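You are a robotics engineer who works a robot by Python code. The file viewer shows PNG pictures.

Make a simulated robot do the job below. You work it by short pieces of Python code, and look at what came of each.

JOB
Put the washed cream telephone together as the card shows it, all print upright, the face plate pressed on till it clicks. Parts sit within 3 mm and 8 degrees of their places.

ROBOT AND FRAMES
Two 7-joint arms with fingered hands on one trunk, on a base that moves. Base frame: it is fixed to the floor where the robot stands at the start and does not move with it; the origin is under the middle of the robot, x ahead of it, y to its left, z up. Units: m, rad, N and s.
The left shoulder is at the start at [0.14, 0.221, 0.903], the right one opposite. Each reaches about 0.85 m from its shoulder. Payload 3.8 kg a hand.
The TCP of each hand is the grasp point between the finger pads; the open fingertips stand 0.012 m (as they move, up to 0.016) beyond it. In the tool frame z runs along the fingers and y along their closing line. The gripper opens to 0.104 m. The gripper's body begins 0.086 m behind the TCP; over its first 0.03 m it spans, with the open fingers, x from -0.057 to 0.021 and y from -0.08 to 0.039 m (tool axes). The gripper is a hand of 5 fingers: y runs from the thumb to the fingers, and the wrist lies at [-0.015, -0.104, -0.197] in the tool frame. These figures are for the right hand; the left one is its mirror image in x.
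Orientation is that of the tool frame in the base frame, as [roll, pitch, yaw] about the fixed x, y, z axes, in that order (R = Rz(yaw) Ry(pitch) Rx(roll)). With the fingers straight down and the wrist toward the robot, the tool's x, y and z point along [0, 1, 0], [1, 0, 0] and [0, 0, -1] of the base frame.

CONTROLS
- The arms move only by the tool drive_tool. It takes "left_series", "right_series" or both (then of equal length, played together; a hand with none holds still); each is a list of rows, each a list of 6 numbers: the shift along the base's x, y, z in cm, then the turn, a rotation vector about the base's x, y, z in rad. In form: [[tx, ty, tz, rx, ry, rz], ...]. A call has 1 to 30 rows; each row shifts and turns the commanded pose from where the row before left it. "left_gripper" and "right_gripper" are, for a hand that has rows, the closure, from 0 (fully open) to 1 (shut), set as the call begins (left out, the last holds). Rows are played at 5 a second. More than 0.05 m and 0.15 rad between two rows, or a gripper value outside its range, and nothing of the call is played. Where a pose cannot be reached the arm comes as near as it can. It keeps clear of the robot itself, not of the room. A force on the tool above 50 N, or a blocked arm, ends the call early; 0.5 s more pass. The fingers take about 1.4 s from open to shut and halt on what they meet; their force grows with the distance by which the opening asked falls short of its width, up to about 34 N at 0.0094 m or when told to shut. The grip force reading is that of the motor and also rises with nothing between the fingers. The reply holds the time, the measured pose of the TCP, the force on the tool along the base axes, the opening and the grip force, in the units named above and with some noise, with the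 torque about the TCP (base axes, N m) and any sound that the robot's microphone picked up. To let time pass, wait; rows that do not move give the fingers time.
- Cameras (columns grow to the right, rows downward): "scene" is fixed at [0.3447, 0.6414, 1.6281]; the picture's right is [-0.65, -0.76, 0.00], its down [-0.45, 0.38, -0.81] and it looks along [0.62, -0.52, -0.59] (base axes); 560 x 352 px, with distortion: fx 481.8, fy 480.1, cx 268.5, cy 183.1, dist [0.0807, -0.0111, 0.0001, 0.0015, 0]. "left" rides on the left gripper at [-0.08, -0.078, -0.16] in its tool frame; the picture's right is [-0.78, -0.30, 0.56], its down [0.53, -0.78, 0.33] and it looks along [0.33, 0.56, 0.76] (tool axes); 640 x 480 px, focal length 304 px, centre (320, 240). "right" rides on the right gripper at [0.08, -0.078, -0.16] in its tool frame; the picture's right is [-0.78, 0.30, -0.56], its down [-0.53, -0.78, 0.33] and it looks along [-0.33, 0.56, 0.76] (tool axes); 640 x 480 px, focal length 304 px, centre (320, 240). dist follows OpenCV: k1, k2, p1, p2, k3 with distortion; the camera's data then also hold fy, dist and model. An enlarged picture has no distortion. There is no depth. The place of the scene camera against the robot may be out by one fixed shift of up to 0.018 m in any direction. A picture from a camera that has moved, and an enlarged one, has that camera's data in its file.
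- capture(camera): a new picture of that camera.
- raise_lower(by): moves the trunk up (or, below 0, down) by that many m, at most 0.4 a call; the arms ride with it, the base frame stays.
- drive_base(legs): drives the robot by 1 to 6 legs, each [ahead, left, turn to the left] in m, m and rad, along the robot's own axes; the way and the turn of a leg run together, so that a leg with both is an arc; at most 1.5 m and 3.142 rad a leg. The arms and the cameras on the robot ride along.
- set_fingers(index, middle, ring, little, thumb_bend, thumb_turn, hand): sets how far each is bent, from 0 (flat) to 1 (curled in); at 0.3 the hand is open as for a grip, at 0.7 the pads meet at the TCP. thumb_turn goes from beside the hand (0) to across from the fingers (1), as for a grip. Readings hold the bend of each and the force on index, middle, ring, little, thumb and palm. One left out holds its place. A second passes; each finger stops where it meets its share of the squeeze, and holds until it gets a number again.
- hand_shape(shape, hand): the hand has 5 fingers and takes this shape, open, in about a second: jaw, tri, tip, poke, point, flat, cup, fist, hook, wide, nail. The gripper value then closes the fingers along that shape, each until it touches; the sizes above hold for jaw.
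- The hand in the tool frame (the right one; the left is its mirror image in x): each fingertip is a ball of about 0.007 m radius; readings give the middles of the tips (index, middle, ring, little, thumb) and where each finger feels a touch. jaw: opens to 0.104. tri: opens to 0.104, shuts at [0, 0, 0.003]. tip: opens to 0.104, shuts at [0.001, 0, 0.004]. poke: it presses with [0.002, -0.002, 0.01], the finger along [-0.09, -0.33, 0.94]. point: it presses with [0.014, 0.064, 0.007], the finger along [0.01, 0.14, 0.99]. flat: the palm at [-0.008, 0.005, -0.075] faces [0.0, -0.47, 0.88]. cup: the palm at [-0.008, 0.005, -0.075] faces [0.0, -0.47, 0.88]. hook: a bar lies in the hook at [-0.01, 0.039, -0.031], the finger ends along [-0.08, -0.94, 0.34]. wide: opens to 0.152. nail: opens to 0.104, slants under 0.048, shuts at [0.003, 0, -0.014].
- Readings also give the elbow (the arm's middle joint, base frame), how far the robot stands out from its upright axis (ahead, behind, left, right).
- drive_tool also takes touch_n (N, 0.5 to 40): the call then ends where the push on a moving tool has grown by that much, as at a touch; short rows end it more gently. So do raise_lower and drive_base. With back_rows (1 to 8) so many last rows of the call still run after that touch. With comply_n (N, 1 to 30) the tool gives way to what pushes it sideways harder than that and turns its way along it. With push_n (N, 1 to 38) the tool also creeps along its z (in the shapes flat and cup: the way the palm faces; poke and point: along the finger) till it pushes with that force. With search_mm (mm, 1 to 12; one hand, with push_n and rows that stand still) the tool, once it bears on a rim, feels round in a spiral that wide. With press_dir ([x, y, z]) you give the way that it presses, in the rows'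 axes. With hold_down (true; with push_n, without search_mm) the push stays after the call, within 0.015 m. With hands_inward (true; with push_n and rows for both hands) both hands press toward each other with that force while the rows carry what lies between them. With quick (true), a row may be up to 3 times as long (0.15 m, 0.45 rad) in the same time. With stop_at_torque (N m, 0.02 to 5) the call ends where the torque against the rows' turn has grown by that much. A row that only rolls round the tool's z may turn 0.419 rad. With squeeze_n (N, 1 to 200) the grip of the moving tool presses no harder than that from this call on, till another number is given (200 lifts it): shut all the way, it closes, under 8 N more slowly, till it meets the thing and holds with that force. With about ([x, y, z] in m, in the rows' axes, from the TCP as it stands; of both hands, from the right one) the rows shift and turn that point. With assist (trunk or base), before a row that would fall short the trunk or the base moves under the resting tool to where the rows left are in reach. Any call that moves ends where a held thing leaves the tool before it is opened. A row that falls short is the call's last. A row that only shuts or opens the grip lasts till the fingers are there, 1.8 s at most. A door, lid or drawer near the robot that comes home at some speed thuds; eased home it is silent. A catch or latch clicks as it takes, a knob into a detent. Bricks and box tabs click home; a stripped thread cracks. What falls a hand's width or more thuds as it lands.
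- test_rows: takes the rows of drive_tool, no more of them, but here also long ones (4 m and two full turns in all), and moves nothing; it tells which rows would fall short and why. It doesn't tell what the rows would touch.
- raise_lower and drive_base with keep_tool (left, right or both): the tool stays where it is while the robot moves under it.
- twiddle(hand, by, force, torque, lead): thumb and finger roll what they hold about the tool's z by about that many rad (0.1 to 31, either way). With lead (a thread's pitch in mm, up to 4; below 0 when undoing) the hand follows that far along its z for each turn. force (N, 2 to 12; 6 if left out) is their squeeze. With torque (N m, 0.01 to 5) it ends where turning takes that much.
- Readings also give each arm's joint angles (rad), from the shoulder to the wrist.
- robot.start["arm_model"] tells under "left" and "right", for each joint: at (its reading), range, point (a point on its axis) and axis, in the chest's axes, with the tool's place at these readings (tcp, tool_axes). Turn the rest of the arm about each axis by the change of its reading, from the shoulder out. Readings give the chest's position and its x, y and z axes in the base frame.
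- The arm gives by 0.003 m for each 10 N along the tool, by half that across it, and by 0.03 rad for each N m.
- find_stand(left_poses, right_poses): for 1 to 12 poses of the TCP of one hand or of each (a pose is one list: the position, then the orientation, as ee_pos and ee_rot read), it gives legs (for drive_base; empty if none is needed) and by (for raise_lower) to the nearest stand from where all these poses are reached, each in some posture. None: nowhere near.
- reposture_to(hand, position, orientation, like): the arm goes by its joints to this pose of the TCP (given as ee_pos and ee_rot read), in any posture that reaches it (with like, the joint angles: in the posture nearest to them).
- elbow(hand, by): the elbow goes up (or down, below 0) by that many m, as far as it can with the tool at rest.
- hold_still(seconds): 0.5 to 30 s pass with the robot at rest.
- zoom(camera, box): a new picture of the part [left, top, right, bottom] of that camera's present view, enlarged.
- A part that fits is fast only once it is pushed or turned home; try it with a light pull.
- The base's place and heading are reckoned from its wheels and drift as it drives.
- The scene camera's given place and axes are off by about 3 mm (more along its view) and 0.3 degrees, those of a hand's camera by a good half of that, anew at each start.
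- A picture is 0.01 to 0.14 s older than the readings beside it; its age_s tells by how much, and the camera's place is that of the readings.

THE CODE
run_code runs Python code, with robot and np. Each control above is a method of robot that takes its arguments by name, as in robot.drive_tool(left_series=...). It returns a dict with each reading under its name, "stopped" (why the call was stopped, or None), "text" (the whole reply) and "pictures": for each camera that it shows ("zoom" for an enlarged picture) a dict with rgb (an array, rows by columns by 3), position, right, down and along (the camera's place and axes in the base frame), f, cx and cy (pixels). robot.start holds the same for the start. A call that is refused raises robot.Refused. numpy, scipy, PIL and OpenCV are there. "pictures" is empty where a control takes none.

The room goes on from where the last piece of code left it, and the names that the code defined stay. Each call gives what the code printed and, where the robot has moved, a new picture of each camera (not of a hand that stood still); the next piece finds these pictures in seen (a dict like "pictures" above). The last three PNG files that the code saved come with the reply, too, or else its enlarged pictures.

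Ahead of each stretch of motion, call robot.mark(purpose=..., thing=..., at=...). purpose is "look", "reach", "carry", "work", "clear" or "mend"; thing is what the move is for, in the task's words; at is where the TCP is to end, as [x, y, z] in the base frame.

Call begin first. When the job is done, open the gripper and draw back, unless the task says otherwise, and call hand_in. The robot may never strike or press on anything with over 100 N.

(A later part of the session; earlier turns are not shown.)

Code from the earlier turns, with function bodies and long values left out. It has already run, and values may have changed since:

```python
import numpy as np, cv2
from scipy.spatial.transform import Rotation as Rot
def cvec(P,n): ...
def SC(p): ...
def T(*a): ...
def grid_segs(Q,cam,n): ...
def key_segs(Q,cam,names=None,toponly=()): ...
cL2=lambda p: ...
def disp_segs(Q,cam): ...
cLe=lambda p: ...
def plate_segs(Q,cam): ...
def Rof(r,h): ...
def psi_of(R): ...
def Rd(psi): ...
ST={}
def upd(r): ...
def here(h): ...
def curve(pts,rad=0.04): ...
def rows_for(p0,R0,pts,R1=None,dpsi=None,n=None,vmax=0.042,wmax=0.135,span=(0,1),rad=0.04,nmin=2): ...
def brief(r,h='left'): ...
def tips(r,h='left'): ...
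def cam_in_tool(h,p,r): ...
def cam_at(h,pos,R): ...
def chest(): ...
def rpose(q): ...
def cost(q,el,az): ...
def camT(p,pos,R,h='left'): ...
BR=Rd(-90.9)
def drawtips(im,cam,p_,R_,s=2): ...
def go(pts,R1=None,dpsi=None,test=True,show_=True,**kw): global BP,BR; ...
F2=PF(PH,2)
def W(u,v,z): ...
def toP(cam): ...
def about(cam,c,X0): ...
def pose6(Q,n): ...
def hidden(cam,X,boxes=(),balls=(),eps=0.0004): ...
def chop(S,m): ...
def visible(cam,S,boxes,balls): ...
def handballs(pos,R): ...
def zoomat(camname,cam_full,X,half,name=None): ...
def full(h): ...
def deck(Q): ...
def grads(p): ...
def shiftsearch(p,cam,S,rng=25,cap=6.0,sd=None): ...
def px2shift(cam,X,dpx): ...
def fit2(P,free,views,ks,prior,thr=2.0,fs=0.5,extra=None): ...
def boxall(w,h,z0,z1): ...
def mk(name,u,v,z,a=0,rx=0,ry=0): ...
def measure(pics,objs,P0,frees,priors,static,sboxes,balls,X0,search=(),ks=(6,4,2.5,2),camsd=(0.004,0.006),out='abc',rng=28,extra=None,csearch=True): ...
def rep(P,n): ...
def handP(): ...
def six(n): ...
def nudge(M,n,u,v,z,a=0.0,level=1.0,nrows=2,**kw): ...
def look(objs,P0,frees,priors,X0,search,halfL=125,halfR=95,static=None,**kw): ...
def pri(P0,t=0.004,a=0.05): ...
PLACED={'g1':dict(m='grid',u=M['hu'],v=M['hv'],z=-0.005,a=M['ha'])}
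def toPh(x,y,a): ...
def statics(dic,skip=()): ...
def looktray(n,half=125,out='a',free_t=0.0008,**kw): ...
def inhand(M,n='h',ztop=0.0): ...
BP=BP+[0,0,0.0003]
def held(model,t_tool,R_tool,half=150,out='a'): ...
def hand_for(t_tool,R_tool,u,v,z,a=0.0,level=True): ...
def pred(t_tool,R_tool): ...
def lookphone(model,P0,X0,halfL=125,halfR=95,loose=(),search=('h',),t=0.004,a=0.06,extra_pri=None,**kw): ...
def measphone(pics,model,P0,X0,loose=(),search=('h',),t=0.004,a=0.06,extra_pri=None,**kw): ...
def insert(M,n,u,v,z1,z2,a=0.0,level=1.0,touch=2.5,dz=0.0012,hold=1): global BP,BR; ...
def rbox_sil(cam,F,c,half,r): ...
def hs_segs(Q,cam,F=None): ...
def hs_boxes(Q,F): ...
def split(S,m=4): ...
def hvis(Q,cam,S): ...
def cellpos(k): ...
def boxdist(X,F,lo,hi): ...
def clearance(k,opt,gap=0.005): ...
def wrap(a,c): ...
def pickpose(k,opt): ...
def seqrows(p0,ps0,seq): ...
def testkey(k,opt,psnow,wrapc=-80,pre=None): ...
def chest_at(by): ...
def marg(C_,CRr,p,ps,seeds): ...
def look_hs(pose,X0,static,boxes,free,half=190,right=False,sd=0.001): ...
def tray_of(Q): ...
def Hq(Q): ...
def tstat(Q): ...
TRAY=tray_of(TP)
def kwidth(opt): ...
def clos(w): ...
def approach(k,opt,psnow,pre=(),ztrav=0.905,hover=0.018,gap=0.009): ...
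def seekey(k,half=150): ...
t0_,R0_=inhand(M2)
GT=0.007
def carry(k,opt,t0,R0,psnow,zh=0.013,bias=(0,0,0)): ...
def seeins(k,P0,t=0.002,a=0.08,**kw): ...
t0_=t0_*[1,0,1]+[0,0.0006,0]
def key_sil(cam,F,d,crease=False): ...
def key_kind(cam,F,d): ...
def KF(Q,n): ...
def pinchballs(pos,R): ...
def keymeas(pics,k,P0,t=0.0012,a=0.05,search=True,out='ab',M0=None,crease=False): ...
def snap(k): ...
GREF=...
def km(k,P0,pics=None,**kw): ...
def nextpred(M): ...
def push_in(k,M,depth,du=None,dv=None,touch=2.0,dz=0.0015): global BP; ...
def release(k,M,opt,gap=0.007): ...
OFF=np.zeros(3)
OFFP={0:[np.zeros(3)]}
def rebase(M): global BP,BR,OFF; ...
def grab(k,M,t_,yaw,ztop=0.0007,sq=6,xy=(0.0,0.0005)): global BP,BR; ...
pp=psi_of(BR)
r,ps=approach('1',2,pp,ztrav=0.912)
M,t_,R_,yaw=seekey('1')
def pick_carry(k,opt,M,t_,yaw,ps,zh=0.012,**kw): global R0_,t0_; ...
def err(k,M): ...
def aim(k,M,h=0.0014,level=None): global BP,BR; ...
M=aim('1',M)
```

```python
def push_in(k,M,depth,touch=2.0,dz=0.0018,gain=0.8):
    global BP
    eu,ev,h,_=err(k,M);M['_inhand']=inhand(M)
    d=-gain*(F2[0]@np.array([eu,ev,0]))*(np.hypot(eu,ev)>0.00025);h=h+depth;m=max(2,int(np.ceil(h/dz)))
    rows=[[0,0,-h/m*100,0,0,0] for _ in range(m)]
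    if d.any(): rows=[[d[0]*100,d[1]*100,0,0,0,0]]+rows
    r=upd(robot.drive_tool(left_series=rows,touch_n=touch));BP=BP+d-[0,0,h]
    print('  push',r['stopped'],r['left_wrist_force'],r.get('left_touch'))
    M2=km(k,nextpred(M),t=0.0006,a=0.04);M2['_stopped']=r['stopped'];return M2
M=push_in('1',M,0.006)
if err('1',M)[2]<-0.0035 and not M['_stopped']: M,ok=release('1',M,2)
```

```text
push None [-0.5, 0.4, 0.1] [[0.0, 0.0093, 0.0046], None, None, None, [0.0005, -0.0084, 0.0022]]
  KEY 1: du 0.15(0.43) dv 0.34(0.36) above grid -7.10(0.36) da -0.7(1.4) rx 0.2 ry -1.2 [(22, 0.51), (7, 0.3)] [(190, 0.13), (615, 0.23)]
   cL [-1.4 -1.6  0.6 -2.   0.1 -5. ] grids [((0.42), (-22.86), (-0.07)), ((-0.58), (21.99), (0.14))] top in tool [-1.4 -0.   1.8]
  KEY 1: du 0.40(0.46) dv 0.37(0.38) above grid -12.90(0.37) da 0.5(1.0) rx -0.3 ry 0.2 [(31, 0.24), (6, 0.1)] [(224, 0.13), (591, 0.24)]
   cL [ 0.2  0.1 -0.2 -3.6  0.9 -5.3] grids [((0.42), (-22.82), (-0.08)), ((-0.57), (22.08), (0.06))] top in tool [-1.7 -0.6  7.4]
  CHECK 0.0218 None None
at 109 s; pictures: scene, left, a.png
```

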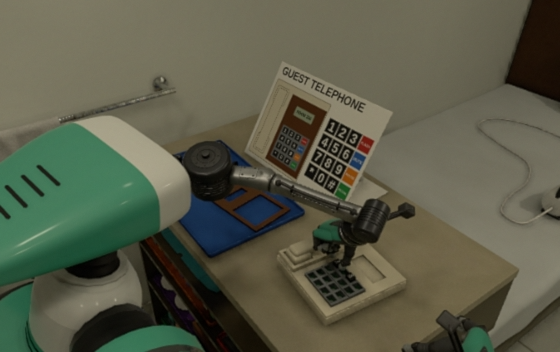

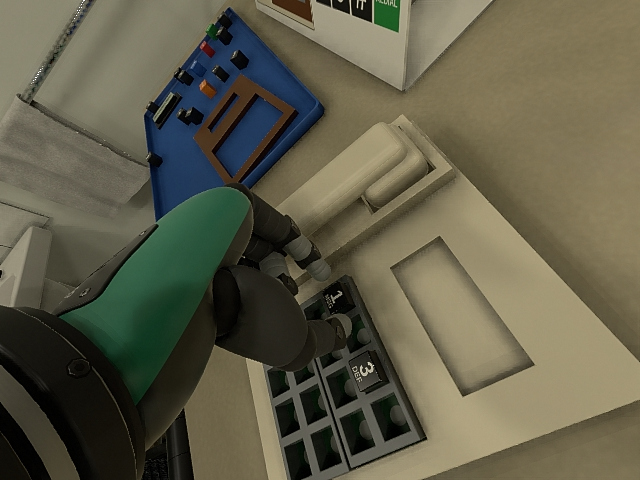

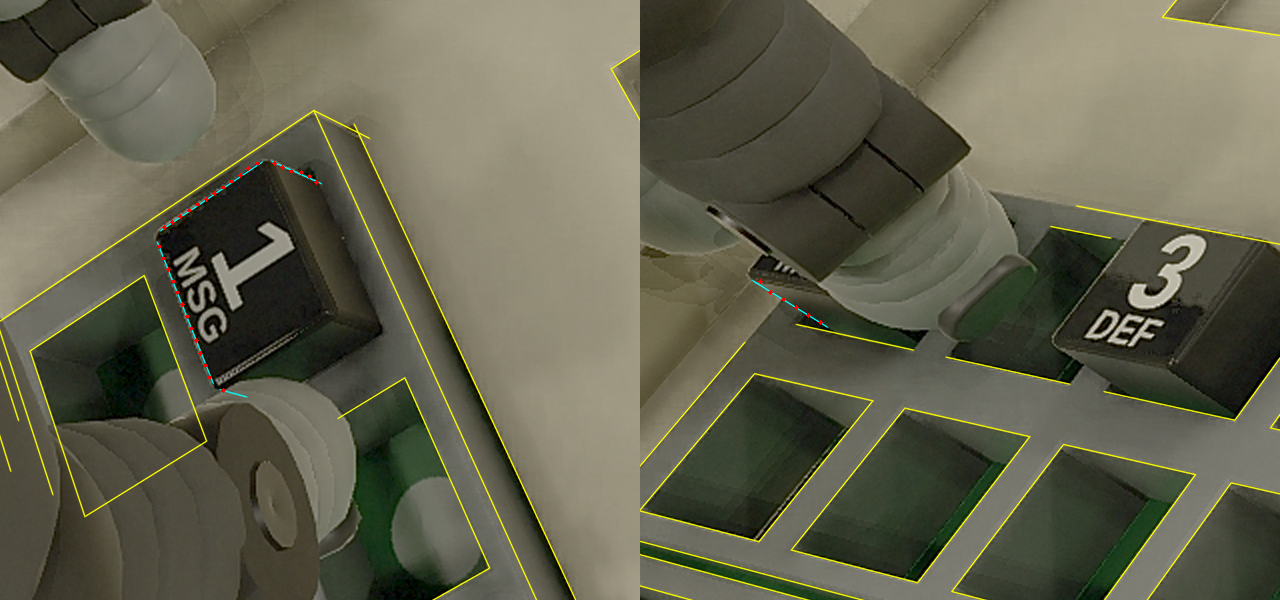

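```python
def accept(k,M):
    u,v,a=cellpos(k);PLACED['k'+k]=dict(m='key',u=u,v=v,z=-0.005,a=a);rebase(M)
def release(k,M,opt,gap=0.007):
    rebase(M);robot.mark(purpose='clear',thing='key '+k,at=[float(x) for x in BP+[0,0,0.02]])
    r=upd(robot.drive_tool(left_series=[[0]*6],left_gripper=clos(kwidth(opt)+gap)))
    u,v,a=cellpos(k);M=km(k,mk('h',u,v,-0.005,a),search=False,t=0.001,a=0.03)
    ok=abs(M['hz']+0.005)<0.0012 and M['_info'][0][0]>15 and (M['_info'][0][1] or 9)<0.7
    print('  seated' if ok else '  CHECK',r['left_gripper_width'],r.get('left_touch'),[(k_,v_) for k_,v_ in r.items() if 'sound' in k_ or 'hear' in k_])
    if ok:accept(k,M)
    return M,ok
OFFT=[]
def fetch(k,opt,**kw):
    global M
    psnow=wrap(psi_of(BR),-100)
    pk,_=pickpose(k,opt)
    r,ps=approach(k,opt,psnow,ztrav=0.912)
    if r is None:return None
    M,t_,R_,yaw=seekey(k)
    if np.hypot(t_[0],t_[1])>0.007 or abs(yaw)>5 or abs(t_[2]-0.018)>0.005: print('UNEXPECTED');return None
    return pick_carry(k,opt,M,t_,yaw*0.7,ps,**kw)
accept('1',M)
M=fetch('2',0)
```

```text
rows 22 t 114.1 stop None pos [1.2864, 0.0789, 0.8451] psi -135.4 tilt [ 0.01 -0.23] F [-1.1, 0.3, -0.8] w 0.0218 grip 0.1
  q [2.211, 1.674, -1.85, 1.775, 1.923, -1.105, -0.654] elbow [1.4114, 0.4642, 1.0204] chest [0.9051, 0.5636, 1.0396]
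   left joints allow a turn about the tool's z of : [2.443, -3.491]
key top in tool [-2.4  -1.2  19.45] yaw -1.06 vs map -0.17 -0.30 1.02 cL [-1.5  2.1  1.4  0.6 -0.1 -0.7] [(230, 0.36)]
before closing [1.91 0.73 0.5 ] [ 1.5 -1.2 -0.2 -0.4  1.8 -4.6]
  grip 0.0089 5.7 [[0.0004, 0.0069, 0.004], None, None, None, [0.0001, -0.0081, 0.0031]]
rows 18 t 120.8 stop None pos [0.8105, 0.0389, 0.8684] psi -101.7 tilt [-0.27  0.09] F [-0.6, -0.4, -0.5] w 0.0089 grip 6.4
  q [2.149, 0.351, -1.789, 1.688, 1.192, -1.227, 1.356] elbow [1.1629, 0.2259, 1.101] chest [0.9063, 0.5652, 1.0404]
   left_touch : [[-0.0014, 0.0088, 0.0034], None, None, None, [-0.0017, -0.0069, 0.0029]]
   left joints allow a turn about the tool's z of : [2.269, -1.745]
  bias [ 0.3 -2.1 -0.4] [[-0.0014, 0.0088, 0.0034], None, None, None, [-0.0017, -0.0069, 0.0029]]
  KEY 2: du 0.25(0.19) dv 0.65(0.12) above grid 7.07(0.14) da -0.7(0.7) rx -1.7 ry -1.1 [(42, 0.32), (56, 0.23)] [(433, 0.14), (594, 0.22)]
   cL [ 0.2 -0.5  0.9 -1.6 -2.6 -0.9] grids [((0.37), (-22.88), (-0.07)), ((-0.64), (22.04), (0.02))] top in tool [ 2.   0.5 -0. ]
at 121 s; pictures: scene, left, b.png, a.png
```

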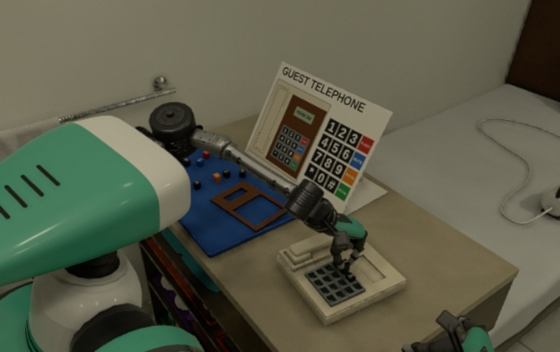

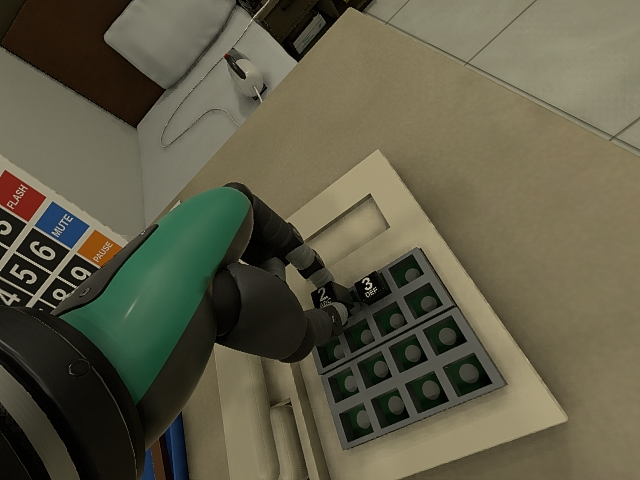

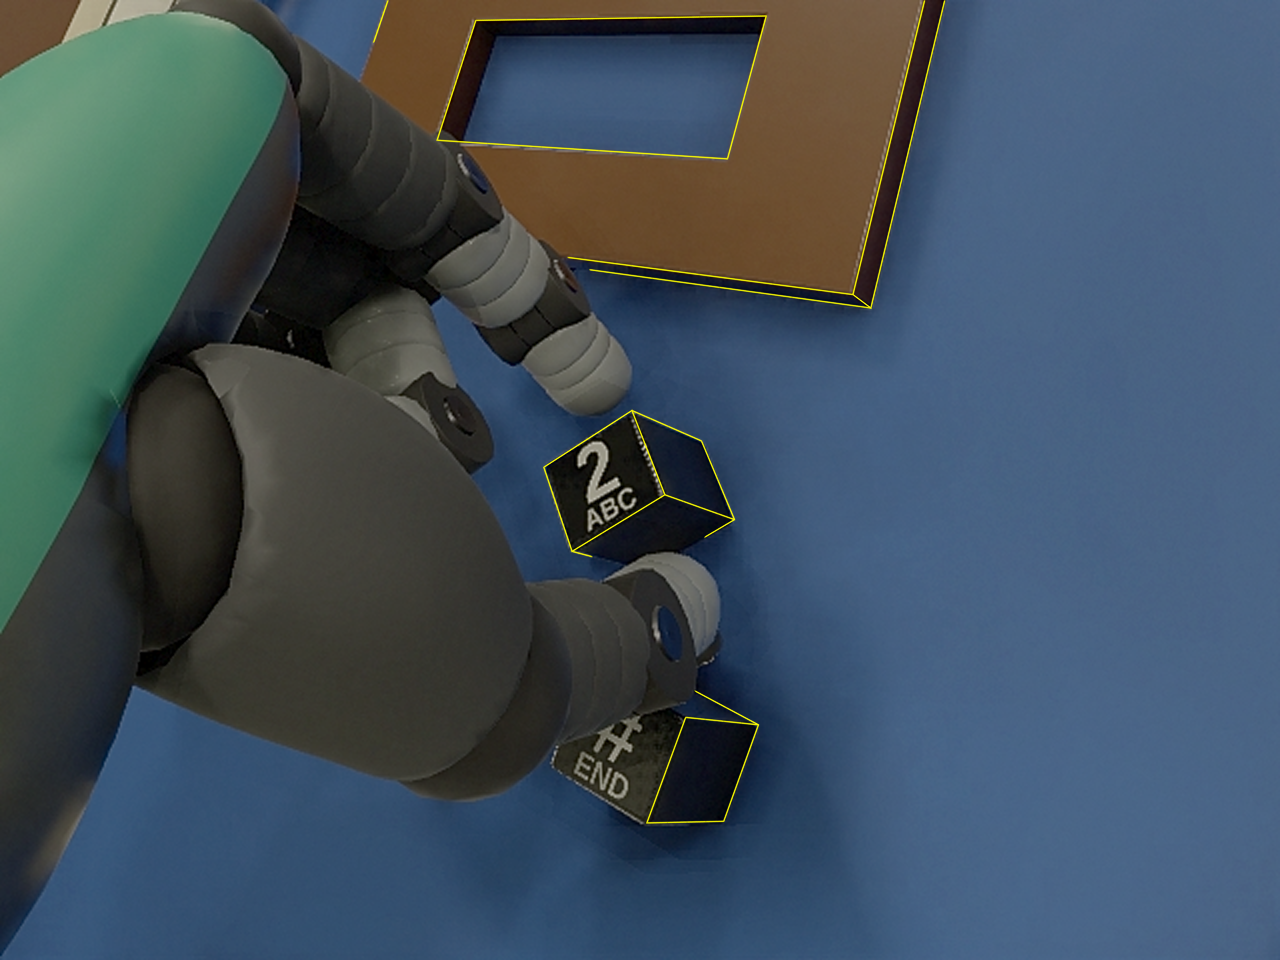

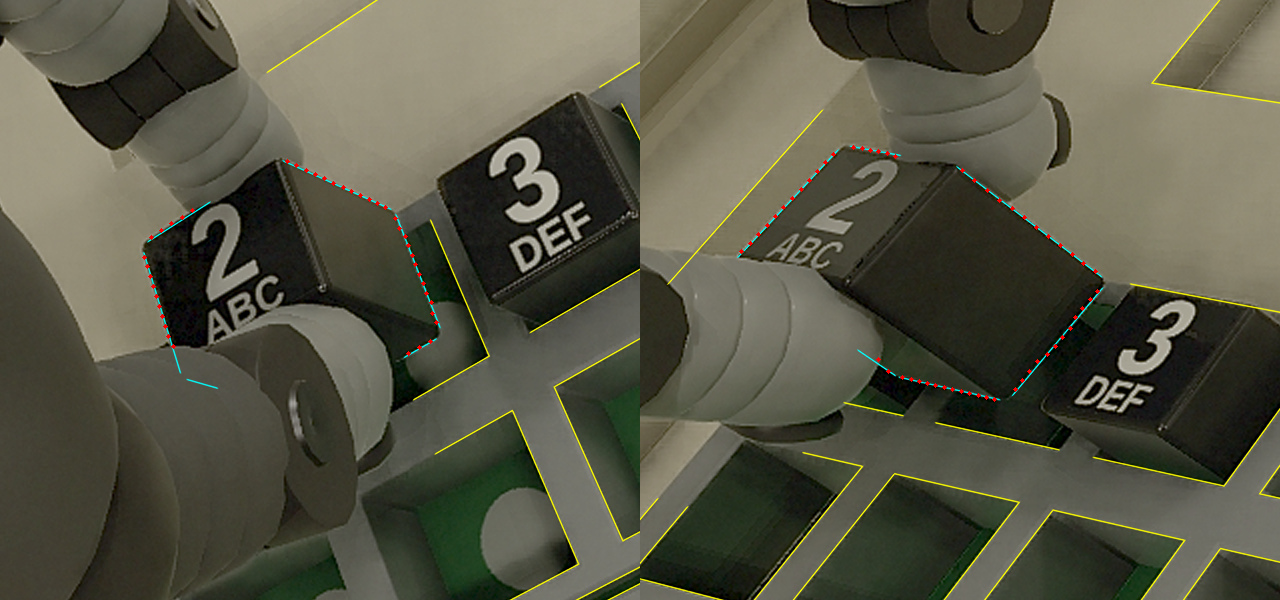

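```python
def finish(k,opt,M,depth=0.006,need=0.0035,tol=0.00055):
    for i in range(3):
        eu,ev,h,ea=err(k,M)
        if M['_info'][0][0]<20 or (M['_info'][0][1] or 9)>0.8 or np.hypot(eu,ev)>0.006 or max(abs(M['hrx']),abs(M['hry']))>0.12: print('POOR FIT');return M,False
        if max(abs(eu),abs(ev))<tol and abs(ea)<np.radians(2) and h<0.0045:break
        M=aim(k,M,h=0.0016 if i==0 else min(0.0012,max(h-0.0003,0.0008)))
    else:
        eu,ev,h,ea=err(k,M)
        if max(abs(eu),abs(ev))>tol*1.4: print('NOT CENTRED');return M,False
    M=push_in(k,M,depth)
    if err(k,M)[2]>-need or M['_stopped']: print('NOT IN');return M,False
    return release(k,M,opt)
M,ok=finish('2',0,M)
```

```text
KEY 2: du 0.53(0.16) dv -0.70(0.16) above grid 1.11(0.16) da -1.5(0.7) rx -1.0 ry -1.0 [(43, 0.22), (46, 0.5)] [(412, 0.14), (564, 0.2)]
   cL [ 0.9 -1.1  0.3 -2.5 -3.  -1.4] grids [((0.37), (-22.87), (-0.07)), ((-0.63), (22.04), (0.02))] top in tool [ 2.1  0.1 -0.1]
  KEY 2: du -0.30(0.19) dv -0.40(0.13) above grid 0.56(0.16) da -0.7(0.6) rx -0.6 ry -0.6 [(46, 0.5), (46, 0.24)] [(417, 0.16), (563, 0.21)]
   cL [ 0.7 -1.7  0.  -2.7 -2.3 -6.5] grids [((0.39), (-22.88), (-0.05)), ((-0.63), (22.04), (0.05))] top in tool [ 2.   0.1 -0.1]
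  push None [-0.7, 0.0, 0.1] [[-0.0005, 0.0073, 0.0038], None, None, None, [-0.0009, -0.0086, 0.0046]]
  KEY 2: du -0.19(0.34) dv -0.45(0.33) above grid -5.90(0.20) da -0.7(0.8) rx -1.0 ry -0.9 [(28, 0.27), (27, 0.11)] [(390, 0.13), (574, 0.2)]
   cL [ 0.5 -1.4  0.4 -1.3 -1.4 -5.6] grids [((0.38), (-23.0), (-0.05)), ((-0.67), (22.64), (0.08))] top in tool [2.2 0.2 0.2]
  KEY 2: du 0.18(0.46) dv -0.51(0.35) above grid -12.37(0.23) da 0.0(0.8) rx 0.3 ry -0.1 [(32, 0.33), (33, 0.29)] [(365, 0.15), (556, 0.22)]
   cL [ 0.1  0.1 -0.1 -1.7 -0.9 -5.3] grids [((0.39), (-23.0), (-0.05)), ((-0.66), (22.63), (0.08))] top in tool [ 1.6 -0.4  6.6]
  seated 0.0233 None []
at 125 s; pictures: scene, left, a.png
```

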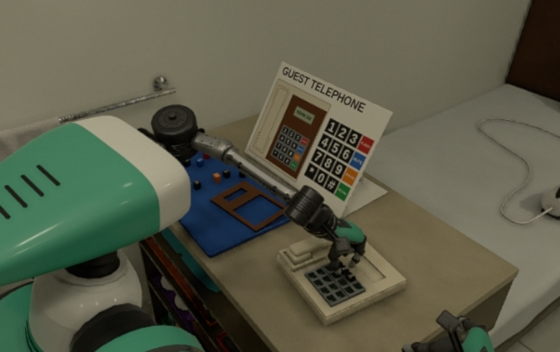

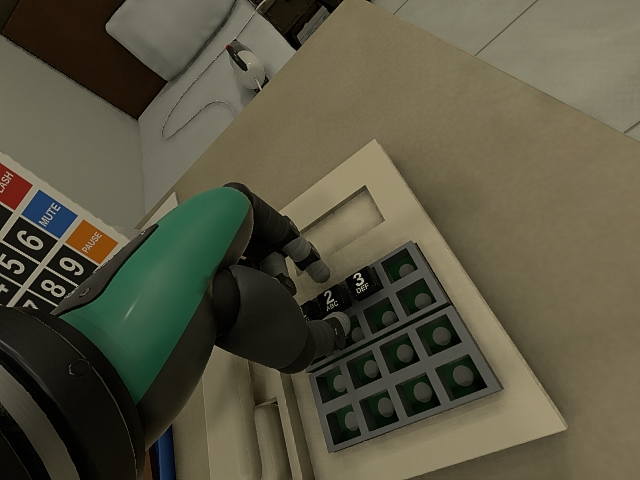

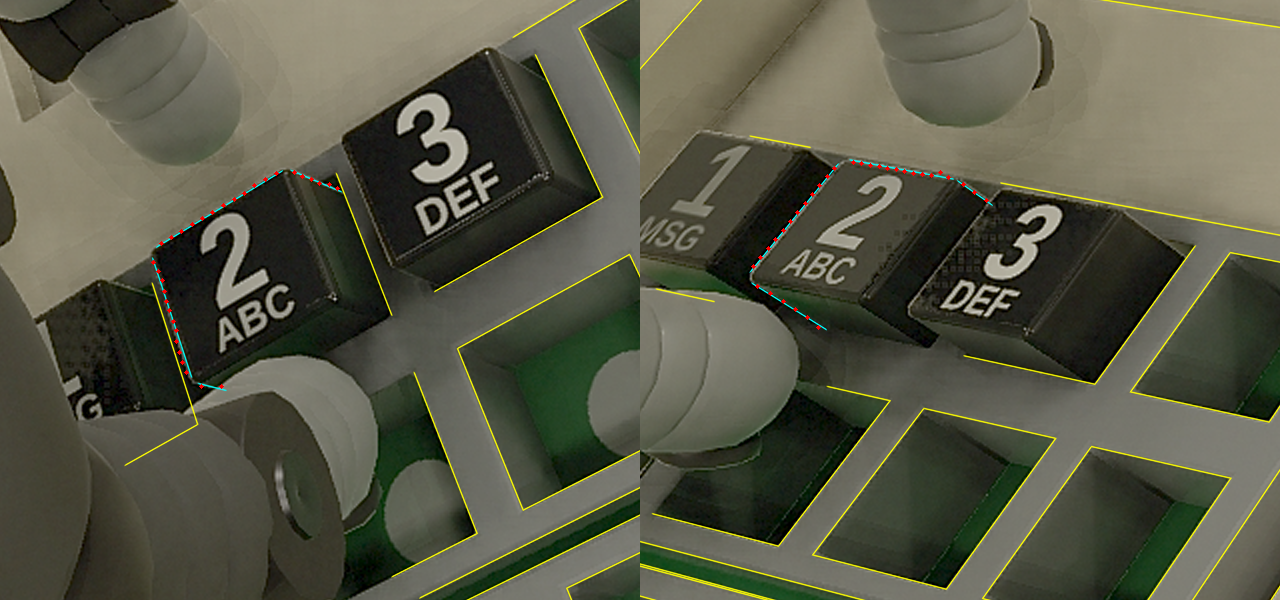

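```python
def regrid():
    for n in GREF:
        du=PLACED[n]['u']+0.00005-GREF[n]['u'];dv=PLACED[n]['v']+0.0002-GREF[n]['v']
        if abs(du)>0.00015:GREF[n]['u']=float(np.clip(GREF[n]['u']+du*1.2,-0.0006,0.0006))
        if abs(dv)>0.0002:GREF[n]['v']=float(np.clip(GREF[n]['v']+dv,-0.0229,0.0229))
        GREF[n]['a']=0.5*(GREF[n]['a']+PLACED[n]['a'])
regrid()
_go=go
def go(pts,R1=None,dpsi=None,test=True,show_=True,**kw):
    global BP,BR
    rk={k:kw.pop(k) for k in ('n','vmax','wmax','span','rad','nmin') if k in kw}
    R1=BR if R1 is None else R1
    rows=rows_for(BP,BR,pts,R1,dpsi,**rk)
    if test and len(rows)>3:
        t=robot.test_rows(left_series=rows[:30])['text']
        if not t.startswith('every row'): print('NOT MOVED:',t[:400]);return None
    if 8<len(rows)<30:rows=rows+[[0]*6]
    for i in range(0,len(rows),30):
        r=upd(robot.drive_tool(left_series=rows[i:i+30],**kw))
    if r['stopped'] is None: BP=np.array(pts[-1],float);BR=R1
    else: BP,BR=here('left')
    if show_: print('rows',len(rows),'t',r['time'],r['stopped'],r['left_ee_pos'],'psi %.1f'%psi_of(Rof(r,'left')),'q',r['left_joint angles'],'elbow z',r['left_elbow'][2],{k:v for k,v in r.items() if k not in robot.start and 'allow' not in k and 'touch' not in k and 'mean' not in k})
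    return r
M=fetch('FLASH',0,zh=0.011)
```

```text
rows 22 t 129.7 None [1.4335, -0.0121, 0.8436] psi -89.9 q [1.988, 1.484, -1.693, 1.325, 1.616, -0.944, -0.061] elbow z 1.0369 {}
key top in tool [ 2.54 -2.6  17.19] yaw -0.71 vs map 0.24 0.14 0.48 cL [ 2.3  3.1 -0.8 -2.6 -0.9 -4. ] [(308, 0.47)]
before closing [ 0.95 -0.2   0.84] [ 0.7  0.9  0.1 -2.7 -0.3 -4.5]
  grip 0.0139 5.9 [[-0.0012, 0.0059, 0.004], None, None, None, [0.0003, -0.009, 0.002]]
rows 25 t 137.3 None [0.7628, 0.0487, 0.8638] psi -100.6 q [2.005, 0.204, -1.656, 1.564, 1.086, -1.351, 1.365] elbow z 1.0779 {}
  bias [-3.3 -4.1  0.6] [[-0.0008, 0.0075, 0.0039], None, None, None, [0.0002, -0.0083, 0.0025]]
  KEY FLASH: du 1.53(0.16) dv 0.32(0.11) above grid 4.04(0.16) da -0.3(0.6) rx -0.1 ry -0.4 [(48, 0.21), (56, 0.17)] [(288, 0.14), (441, 0.27)]
   cL [-2.3 -2.7 -0.   0.2  1.5 -1.9] grids [((0.26), (-22.87), (-0.04)), ((-0.71), (22.81), (0.03))] top in tool [0.7 0.1 0.5]
at 137 s; pictures: scene, left, b.png, a.png
```

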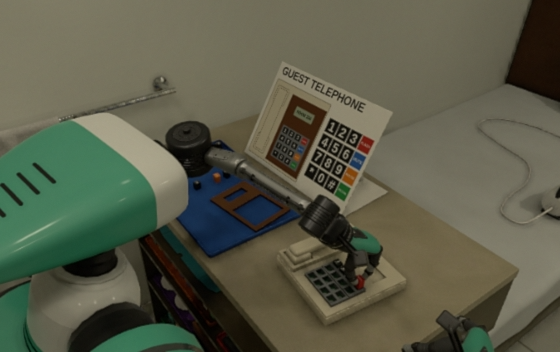

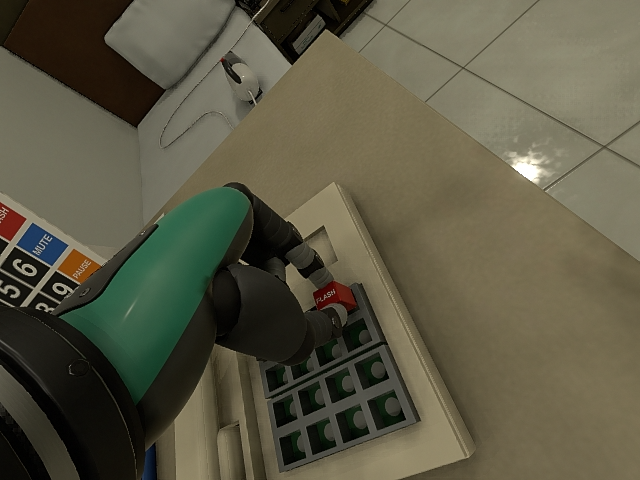

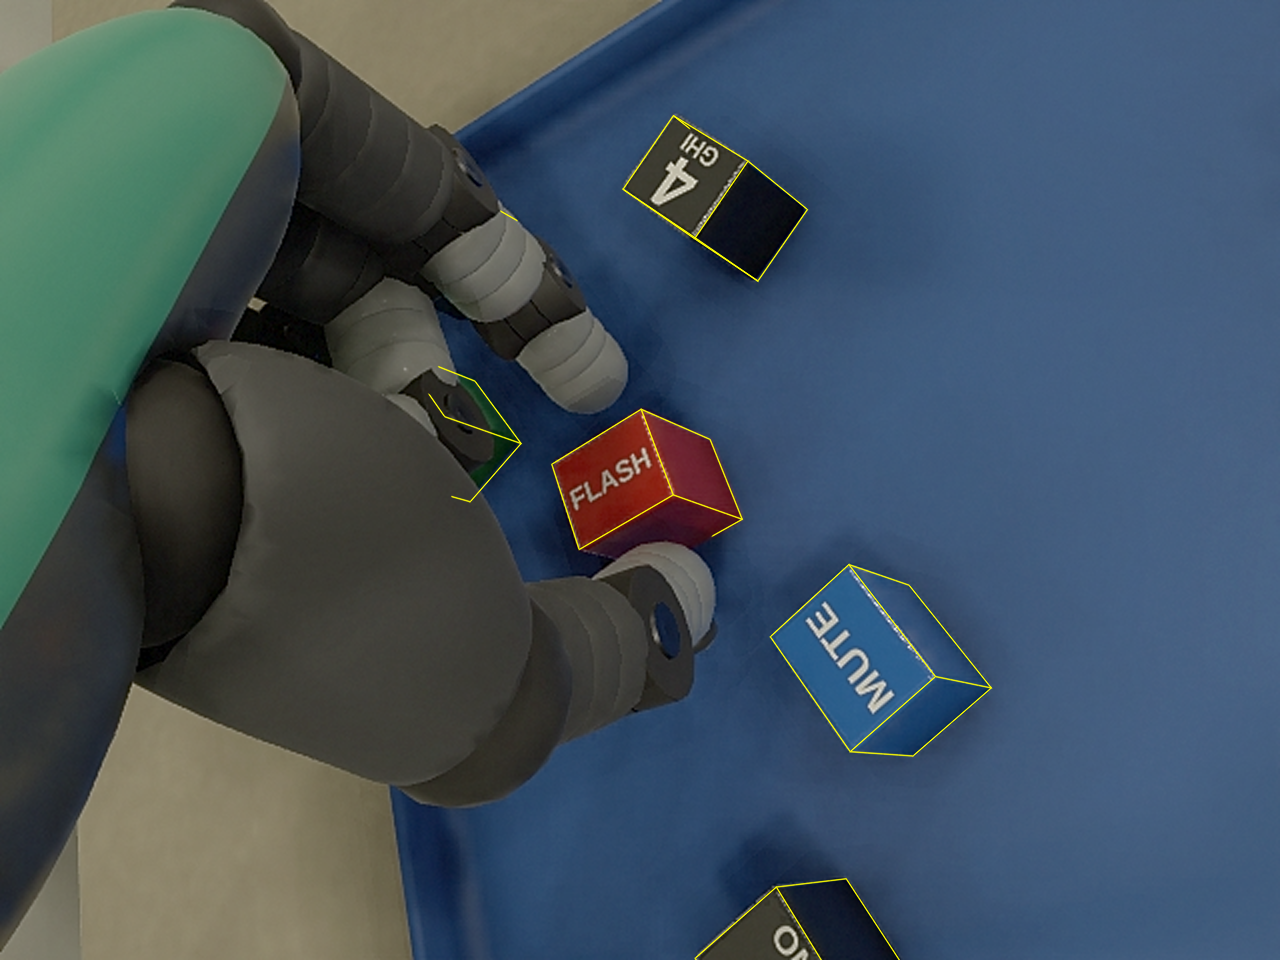

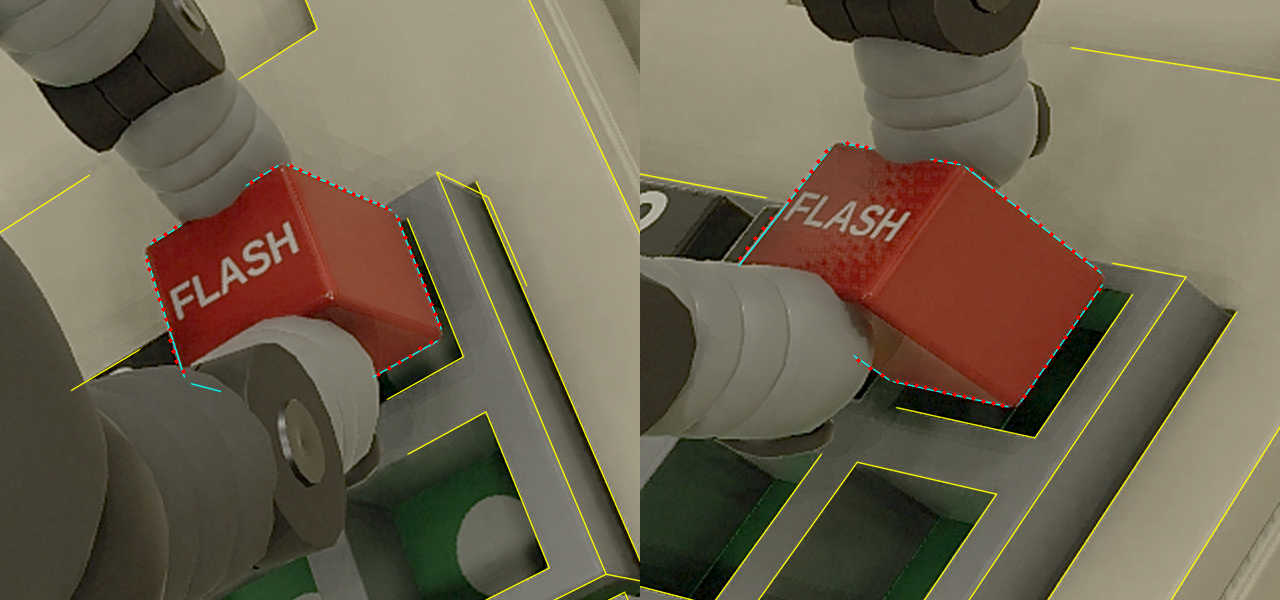

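```python
OFFT=[OFF.copy()]
M,ok=finish('FLASH',0,M);regrid()
```

```text
KEY FLASH: du -0.31(0.14) dv -0.41(0.09) above grid 2.10(0.15) da -0.5(0.5) rx -0.1 ry -0.5 [(48, 0.22), (57, 0.17)] [(286, 0.13), (421, 0.29)]
   cL [-2.7 -3.1  0.3  0.5  1.3 -1.8] grids [((0.26), (-22.85), (-0.05)), ((-0.7), (22.82), (0.03))] top in tool [0.7 0.  0.3]
  push None [0.0, 0.0, 0.4] [[-0.0008, 0.0074, 0.0037], None, None, None, [-0.0002, -0.0076, 0.003]]
  KEY FLASH: du -0.53(0.33) dv -0.32(0.31) above grid -6.21(0.22) da -0.4(0.9) rx 0.2 ry -1.3 [(30, 0.27), (27, 0.38)] [(242, 0.12), (336, 0.35)]
   cL [-3.1 -3.9 -0.1 -0.8  1.6 -1.3] grids [((0.28), (-22.65), (-0.04)), ((-0.6), (22.4), (-0.14))] top in tool [ 0.9 -0.1  0.1]
  KEY FLASH: du 0.19(0.44) dv 0.02(0.35) above grid -12.53(0.24) da -0.5(0.7) rx -0.0 ry 0.0 [(33, 0.31), (36, 0.18)] [(219, 0.11), (314, 0.35)]
   cL [-0.2  0.3 -0.5 -1.   0.5 -1.3] grids [((0.28), (-22.62), (0.02)), ((-0.57), (22.41), (-0.12))] top in tool [-0.6  0.   5.9]
  seated 0.0214 None []
at 141 s; pictures: scene, left, a.png
```

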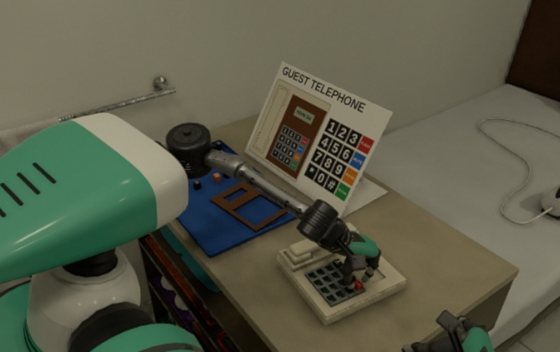

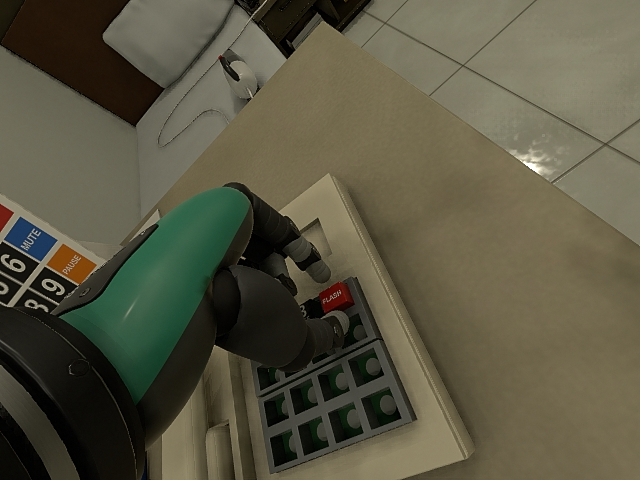

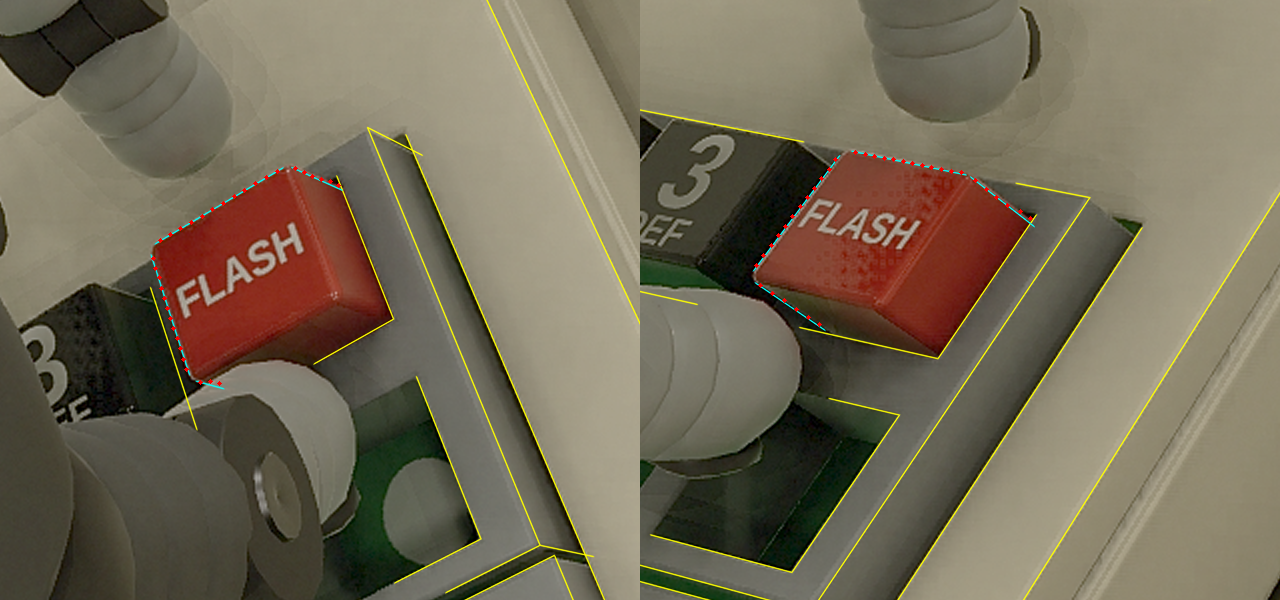

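```python
PB=np.array([0.0012,0.0028,-0.0006])
def approach(k,opt,psnow,pre=(),ztrav=0.912,hover=0.018,gap=0.009):
    pk,ps=pickpose(k,opt);ps=wrap(ps,-80)
    robot.mark(purpose='reach',thing='key '+k,at=[float(x) for x in pk])
    pk=pk-F2[0]@PB
    pts=[[BP[0],BP[1],ztrav],[pk[0],pk[1],0.895],pk+[0,0,hover]]
    r=go(pts,Rd(ps),dpsi=ps-psnow,span=(0.1,0.9),left_gripper=clos(kwidth(opt)+gap),rad=0.035,wmax=0.145,vmax=0.046)
    return r,ps
M=fetch('4',1,zh=0.0115)
```

```text
rows 22 t 145.6 None [1.4071, -0.0453, 0.8444] psi -63.1 q [2.005, 1.354, -1.724, 1.384, 1.199, -1.054, 0.716] elbow z 1.0434 {}
key top in tool [-1.52  1.57 20.03] yaw -0.44 vs map -0.03 -0.10 0.37 cL [ 0.9  0.5  1.4  0.7 -1.2 -1.3] [(133, 0.32)]
before closing [ 0.81 -0.04  0.77] [ 0.4  1.   0.1  0.2 -0.7  0.5]
  grip 0.013 6.2 [[0.0005, 0.0084, 0.0045], None, None, None, [0.0, -0.0097, 0.003]]
rows 24 t 153.5 None [0.8419, 0.0594, 0.8659] psi 169.6 q [1.883, 0.497, -1.529, 1.401, 2.042, -1.164, -0.82] elbow z 1.0411 {}
  bias [0. 0. 0.] [[-0.0007, 0.0079, 0.0042], None, None, None, [-0.0011, -0.0102, 0.0027]]
  KEY 4: du -3.47(0.29) dv -2.13(0.10) above grid 5.40(0.14) da 1.7(0.6) rx -0.3 ry 1.0 [(50, 0.48), (41, 0.28)] [(437, 0.24), (624, 0.27)]
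   cL [-1.7 -1.6 -0.2  0.6  1.7  1.9] grids [((0.47), (-22.43), (0.01)), ((-0.46), (22.69), (-0.19))] top in tool [ 0.7 -0.5  0. ]
at 154 s; pictures: scene, left, b.png, a.png
```

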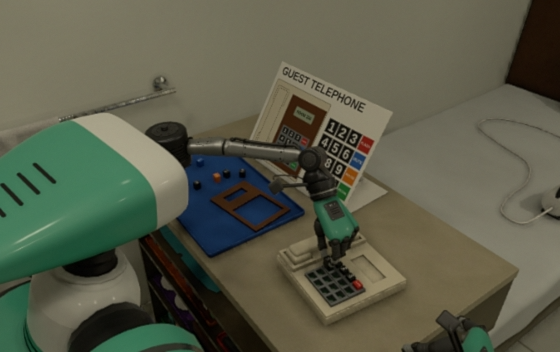

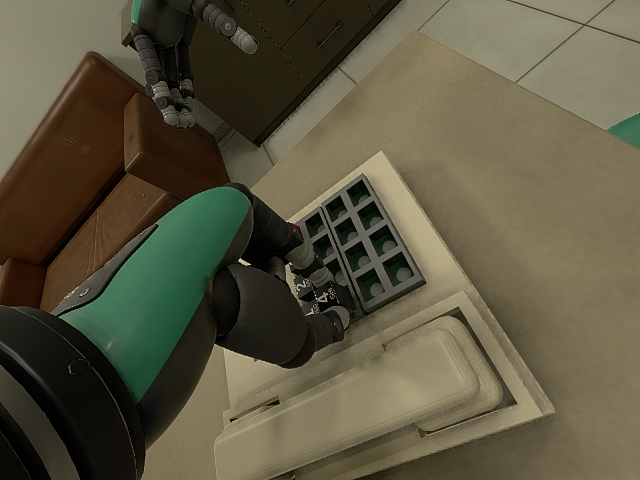

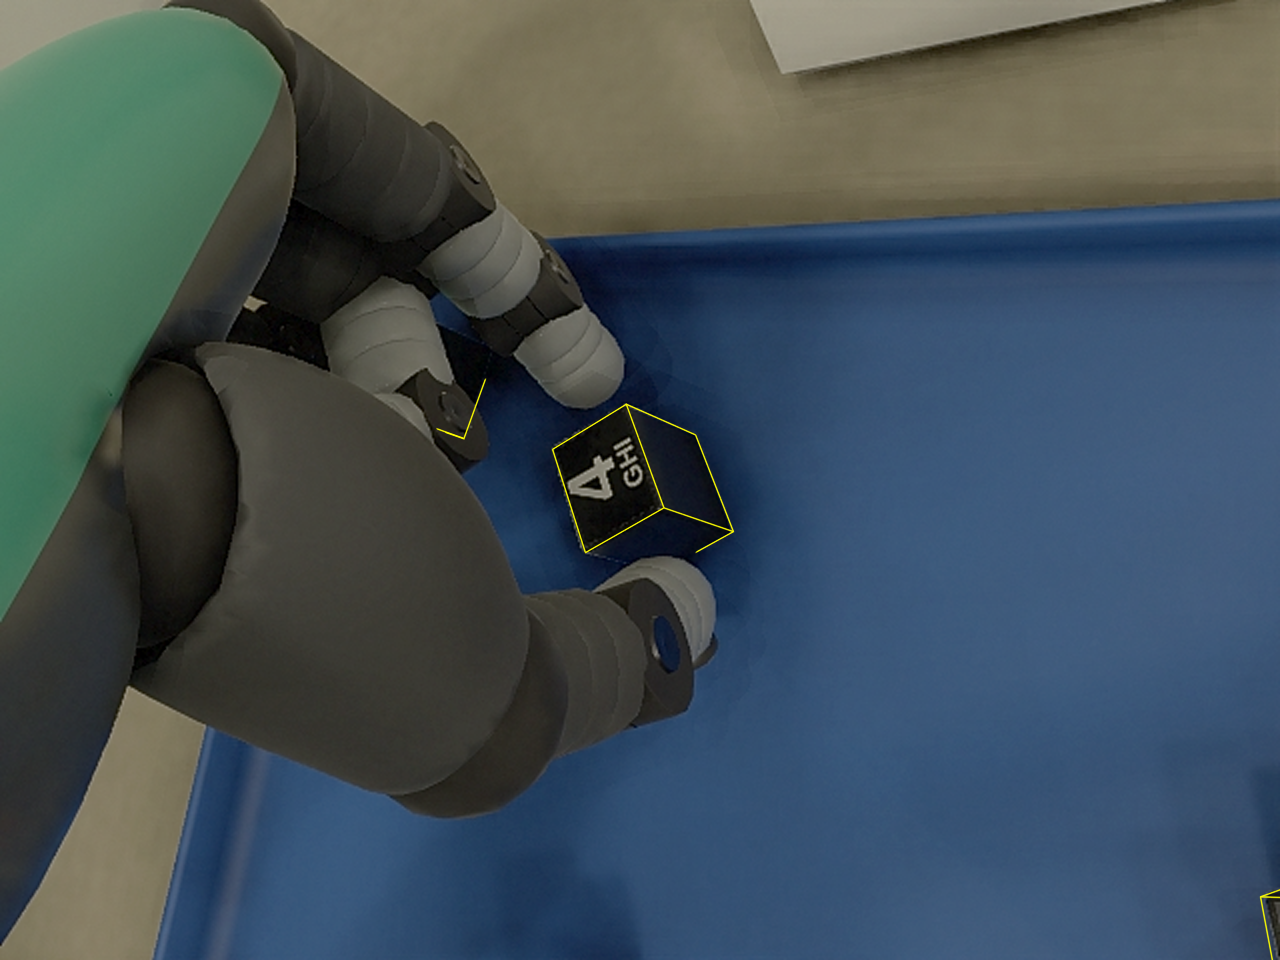

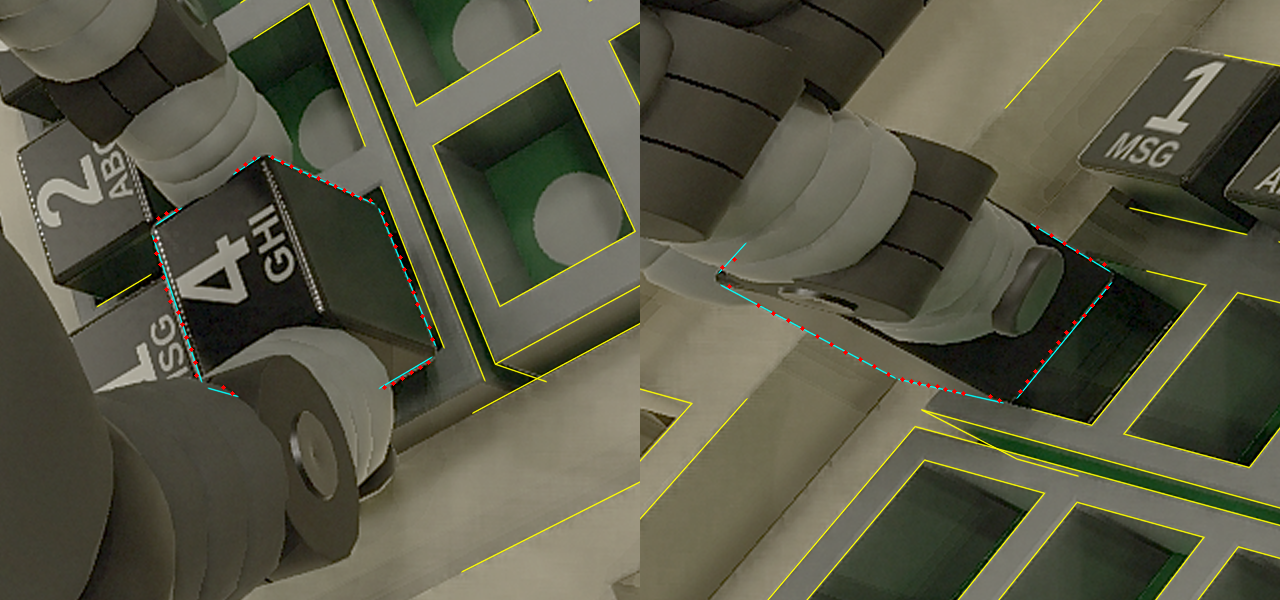

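```python
M,ok=finish('4',1,M);regrid()
```

```text
KEY 4: du -0.60(0.19) dv 0.04(0.10) above grid 1.29(0.14) da -1.9(0.6) rx -0.3 ry 0.7 [(45, 0.53), (42, 0.47)] [(429, 0.21), (643, 0.26)]
   cL [-1.9 -1.2 -0.8  0.1  1.5  0.2] grids [((0.45), (-22.41), (0.02)), ((-0.46), (22.7), (-0.16))] top in tool [ 0.4 -1.  -0.3]
  KEY 4: du -0.32(0.18) dv 0.26(0.09) above grid 0.27(0.16) da -1.1(0.5) rx -0.8 ry 0.8 [(41, 0.27), (38, 0.38)] [(431, 0.23), (624, 0.26)]
   cL [-2.3 -1.  -1.1 -0.3  1.9 -3.4] grids [((0.46), (-22.41), (0.04)), ((-0.47), (22.7), (-0.15))] top in tool [ 0.6 -0.8  0.1]
  push None [-0.3, -0.1, -0.4] [[-0.0012, 0.0082, 0.0044], None, None, None, [-0.0013, -0.0104, 0.0025]]
  KEY 4: du 0.87(0.33) dv -0.38(0.25) above grid -5.00(0.31) da -2.0(1.0) rx -1.8 ry 1.5 [(24, 0.13), (12, 0.82)] [(420, 0.26), (566, 0.28)]
   cL [-1.3 -1.7 -0.3  0.2  2.1 -3.2] grids [((0.47), (-22.42), (-0.04)), ((-0.45), (22.56), (0.21))] top in tool [ 0.9 -0.5 -0. ]
  KEY 4: du 0.96(0.40) dv -0.06(0.40) above grid -12.69(0.22) da 0.5(0.9) rx -0.2 ry 0.6 [(27, 0.27), (9, 0.11)] [(433, 0.24), (560, 0.27)]
   cL [ 0.3  0.2  0.1 -0.2  1.9 -3.5] grids [((0.47), (-22.42), (-0.05)), ((-0.51), (22.56), (0.2))] top in tool [ 0.4 -1.2  7.7]
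  seated 0.0231 None []
at 158 s; pictures: scene, left, a.png
```

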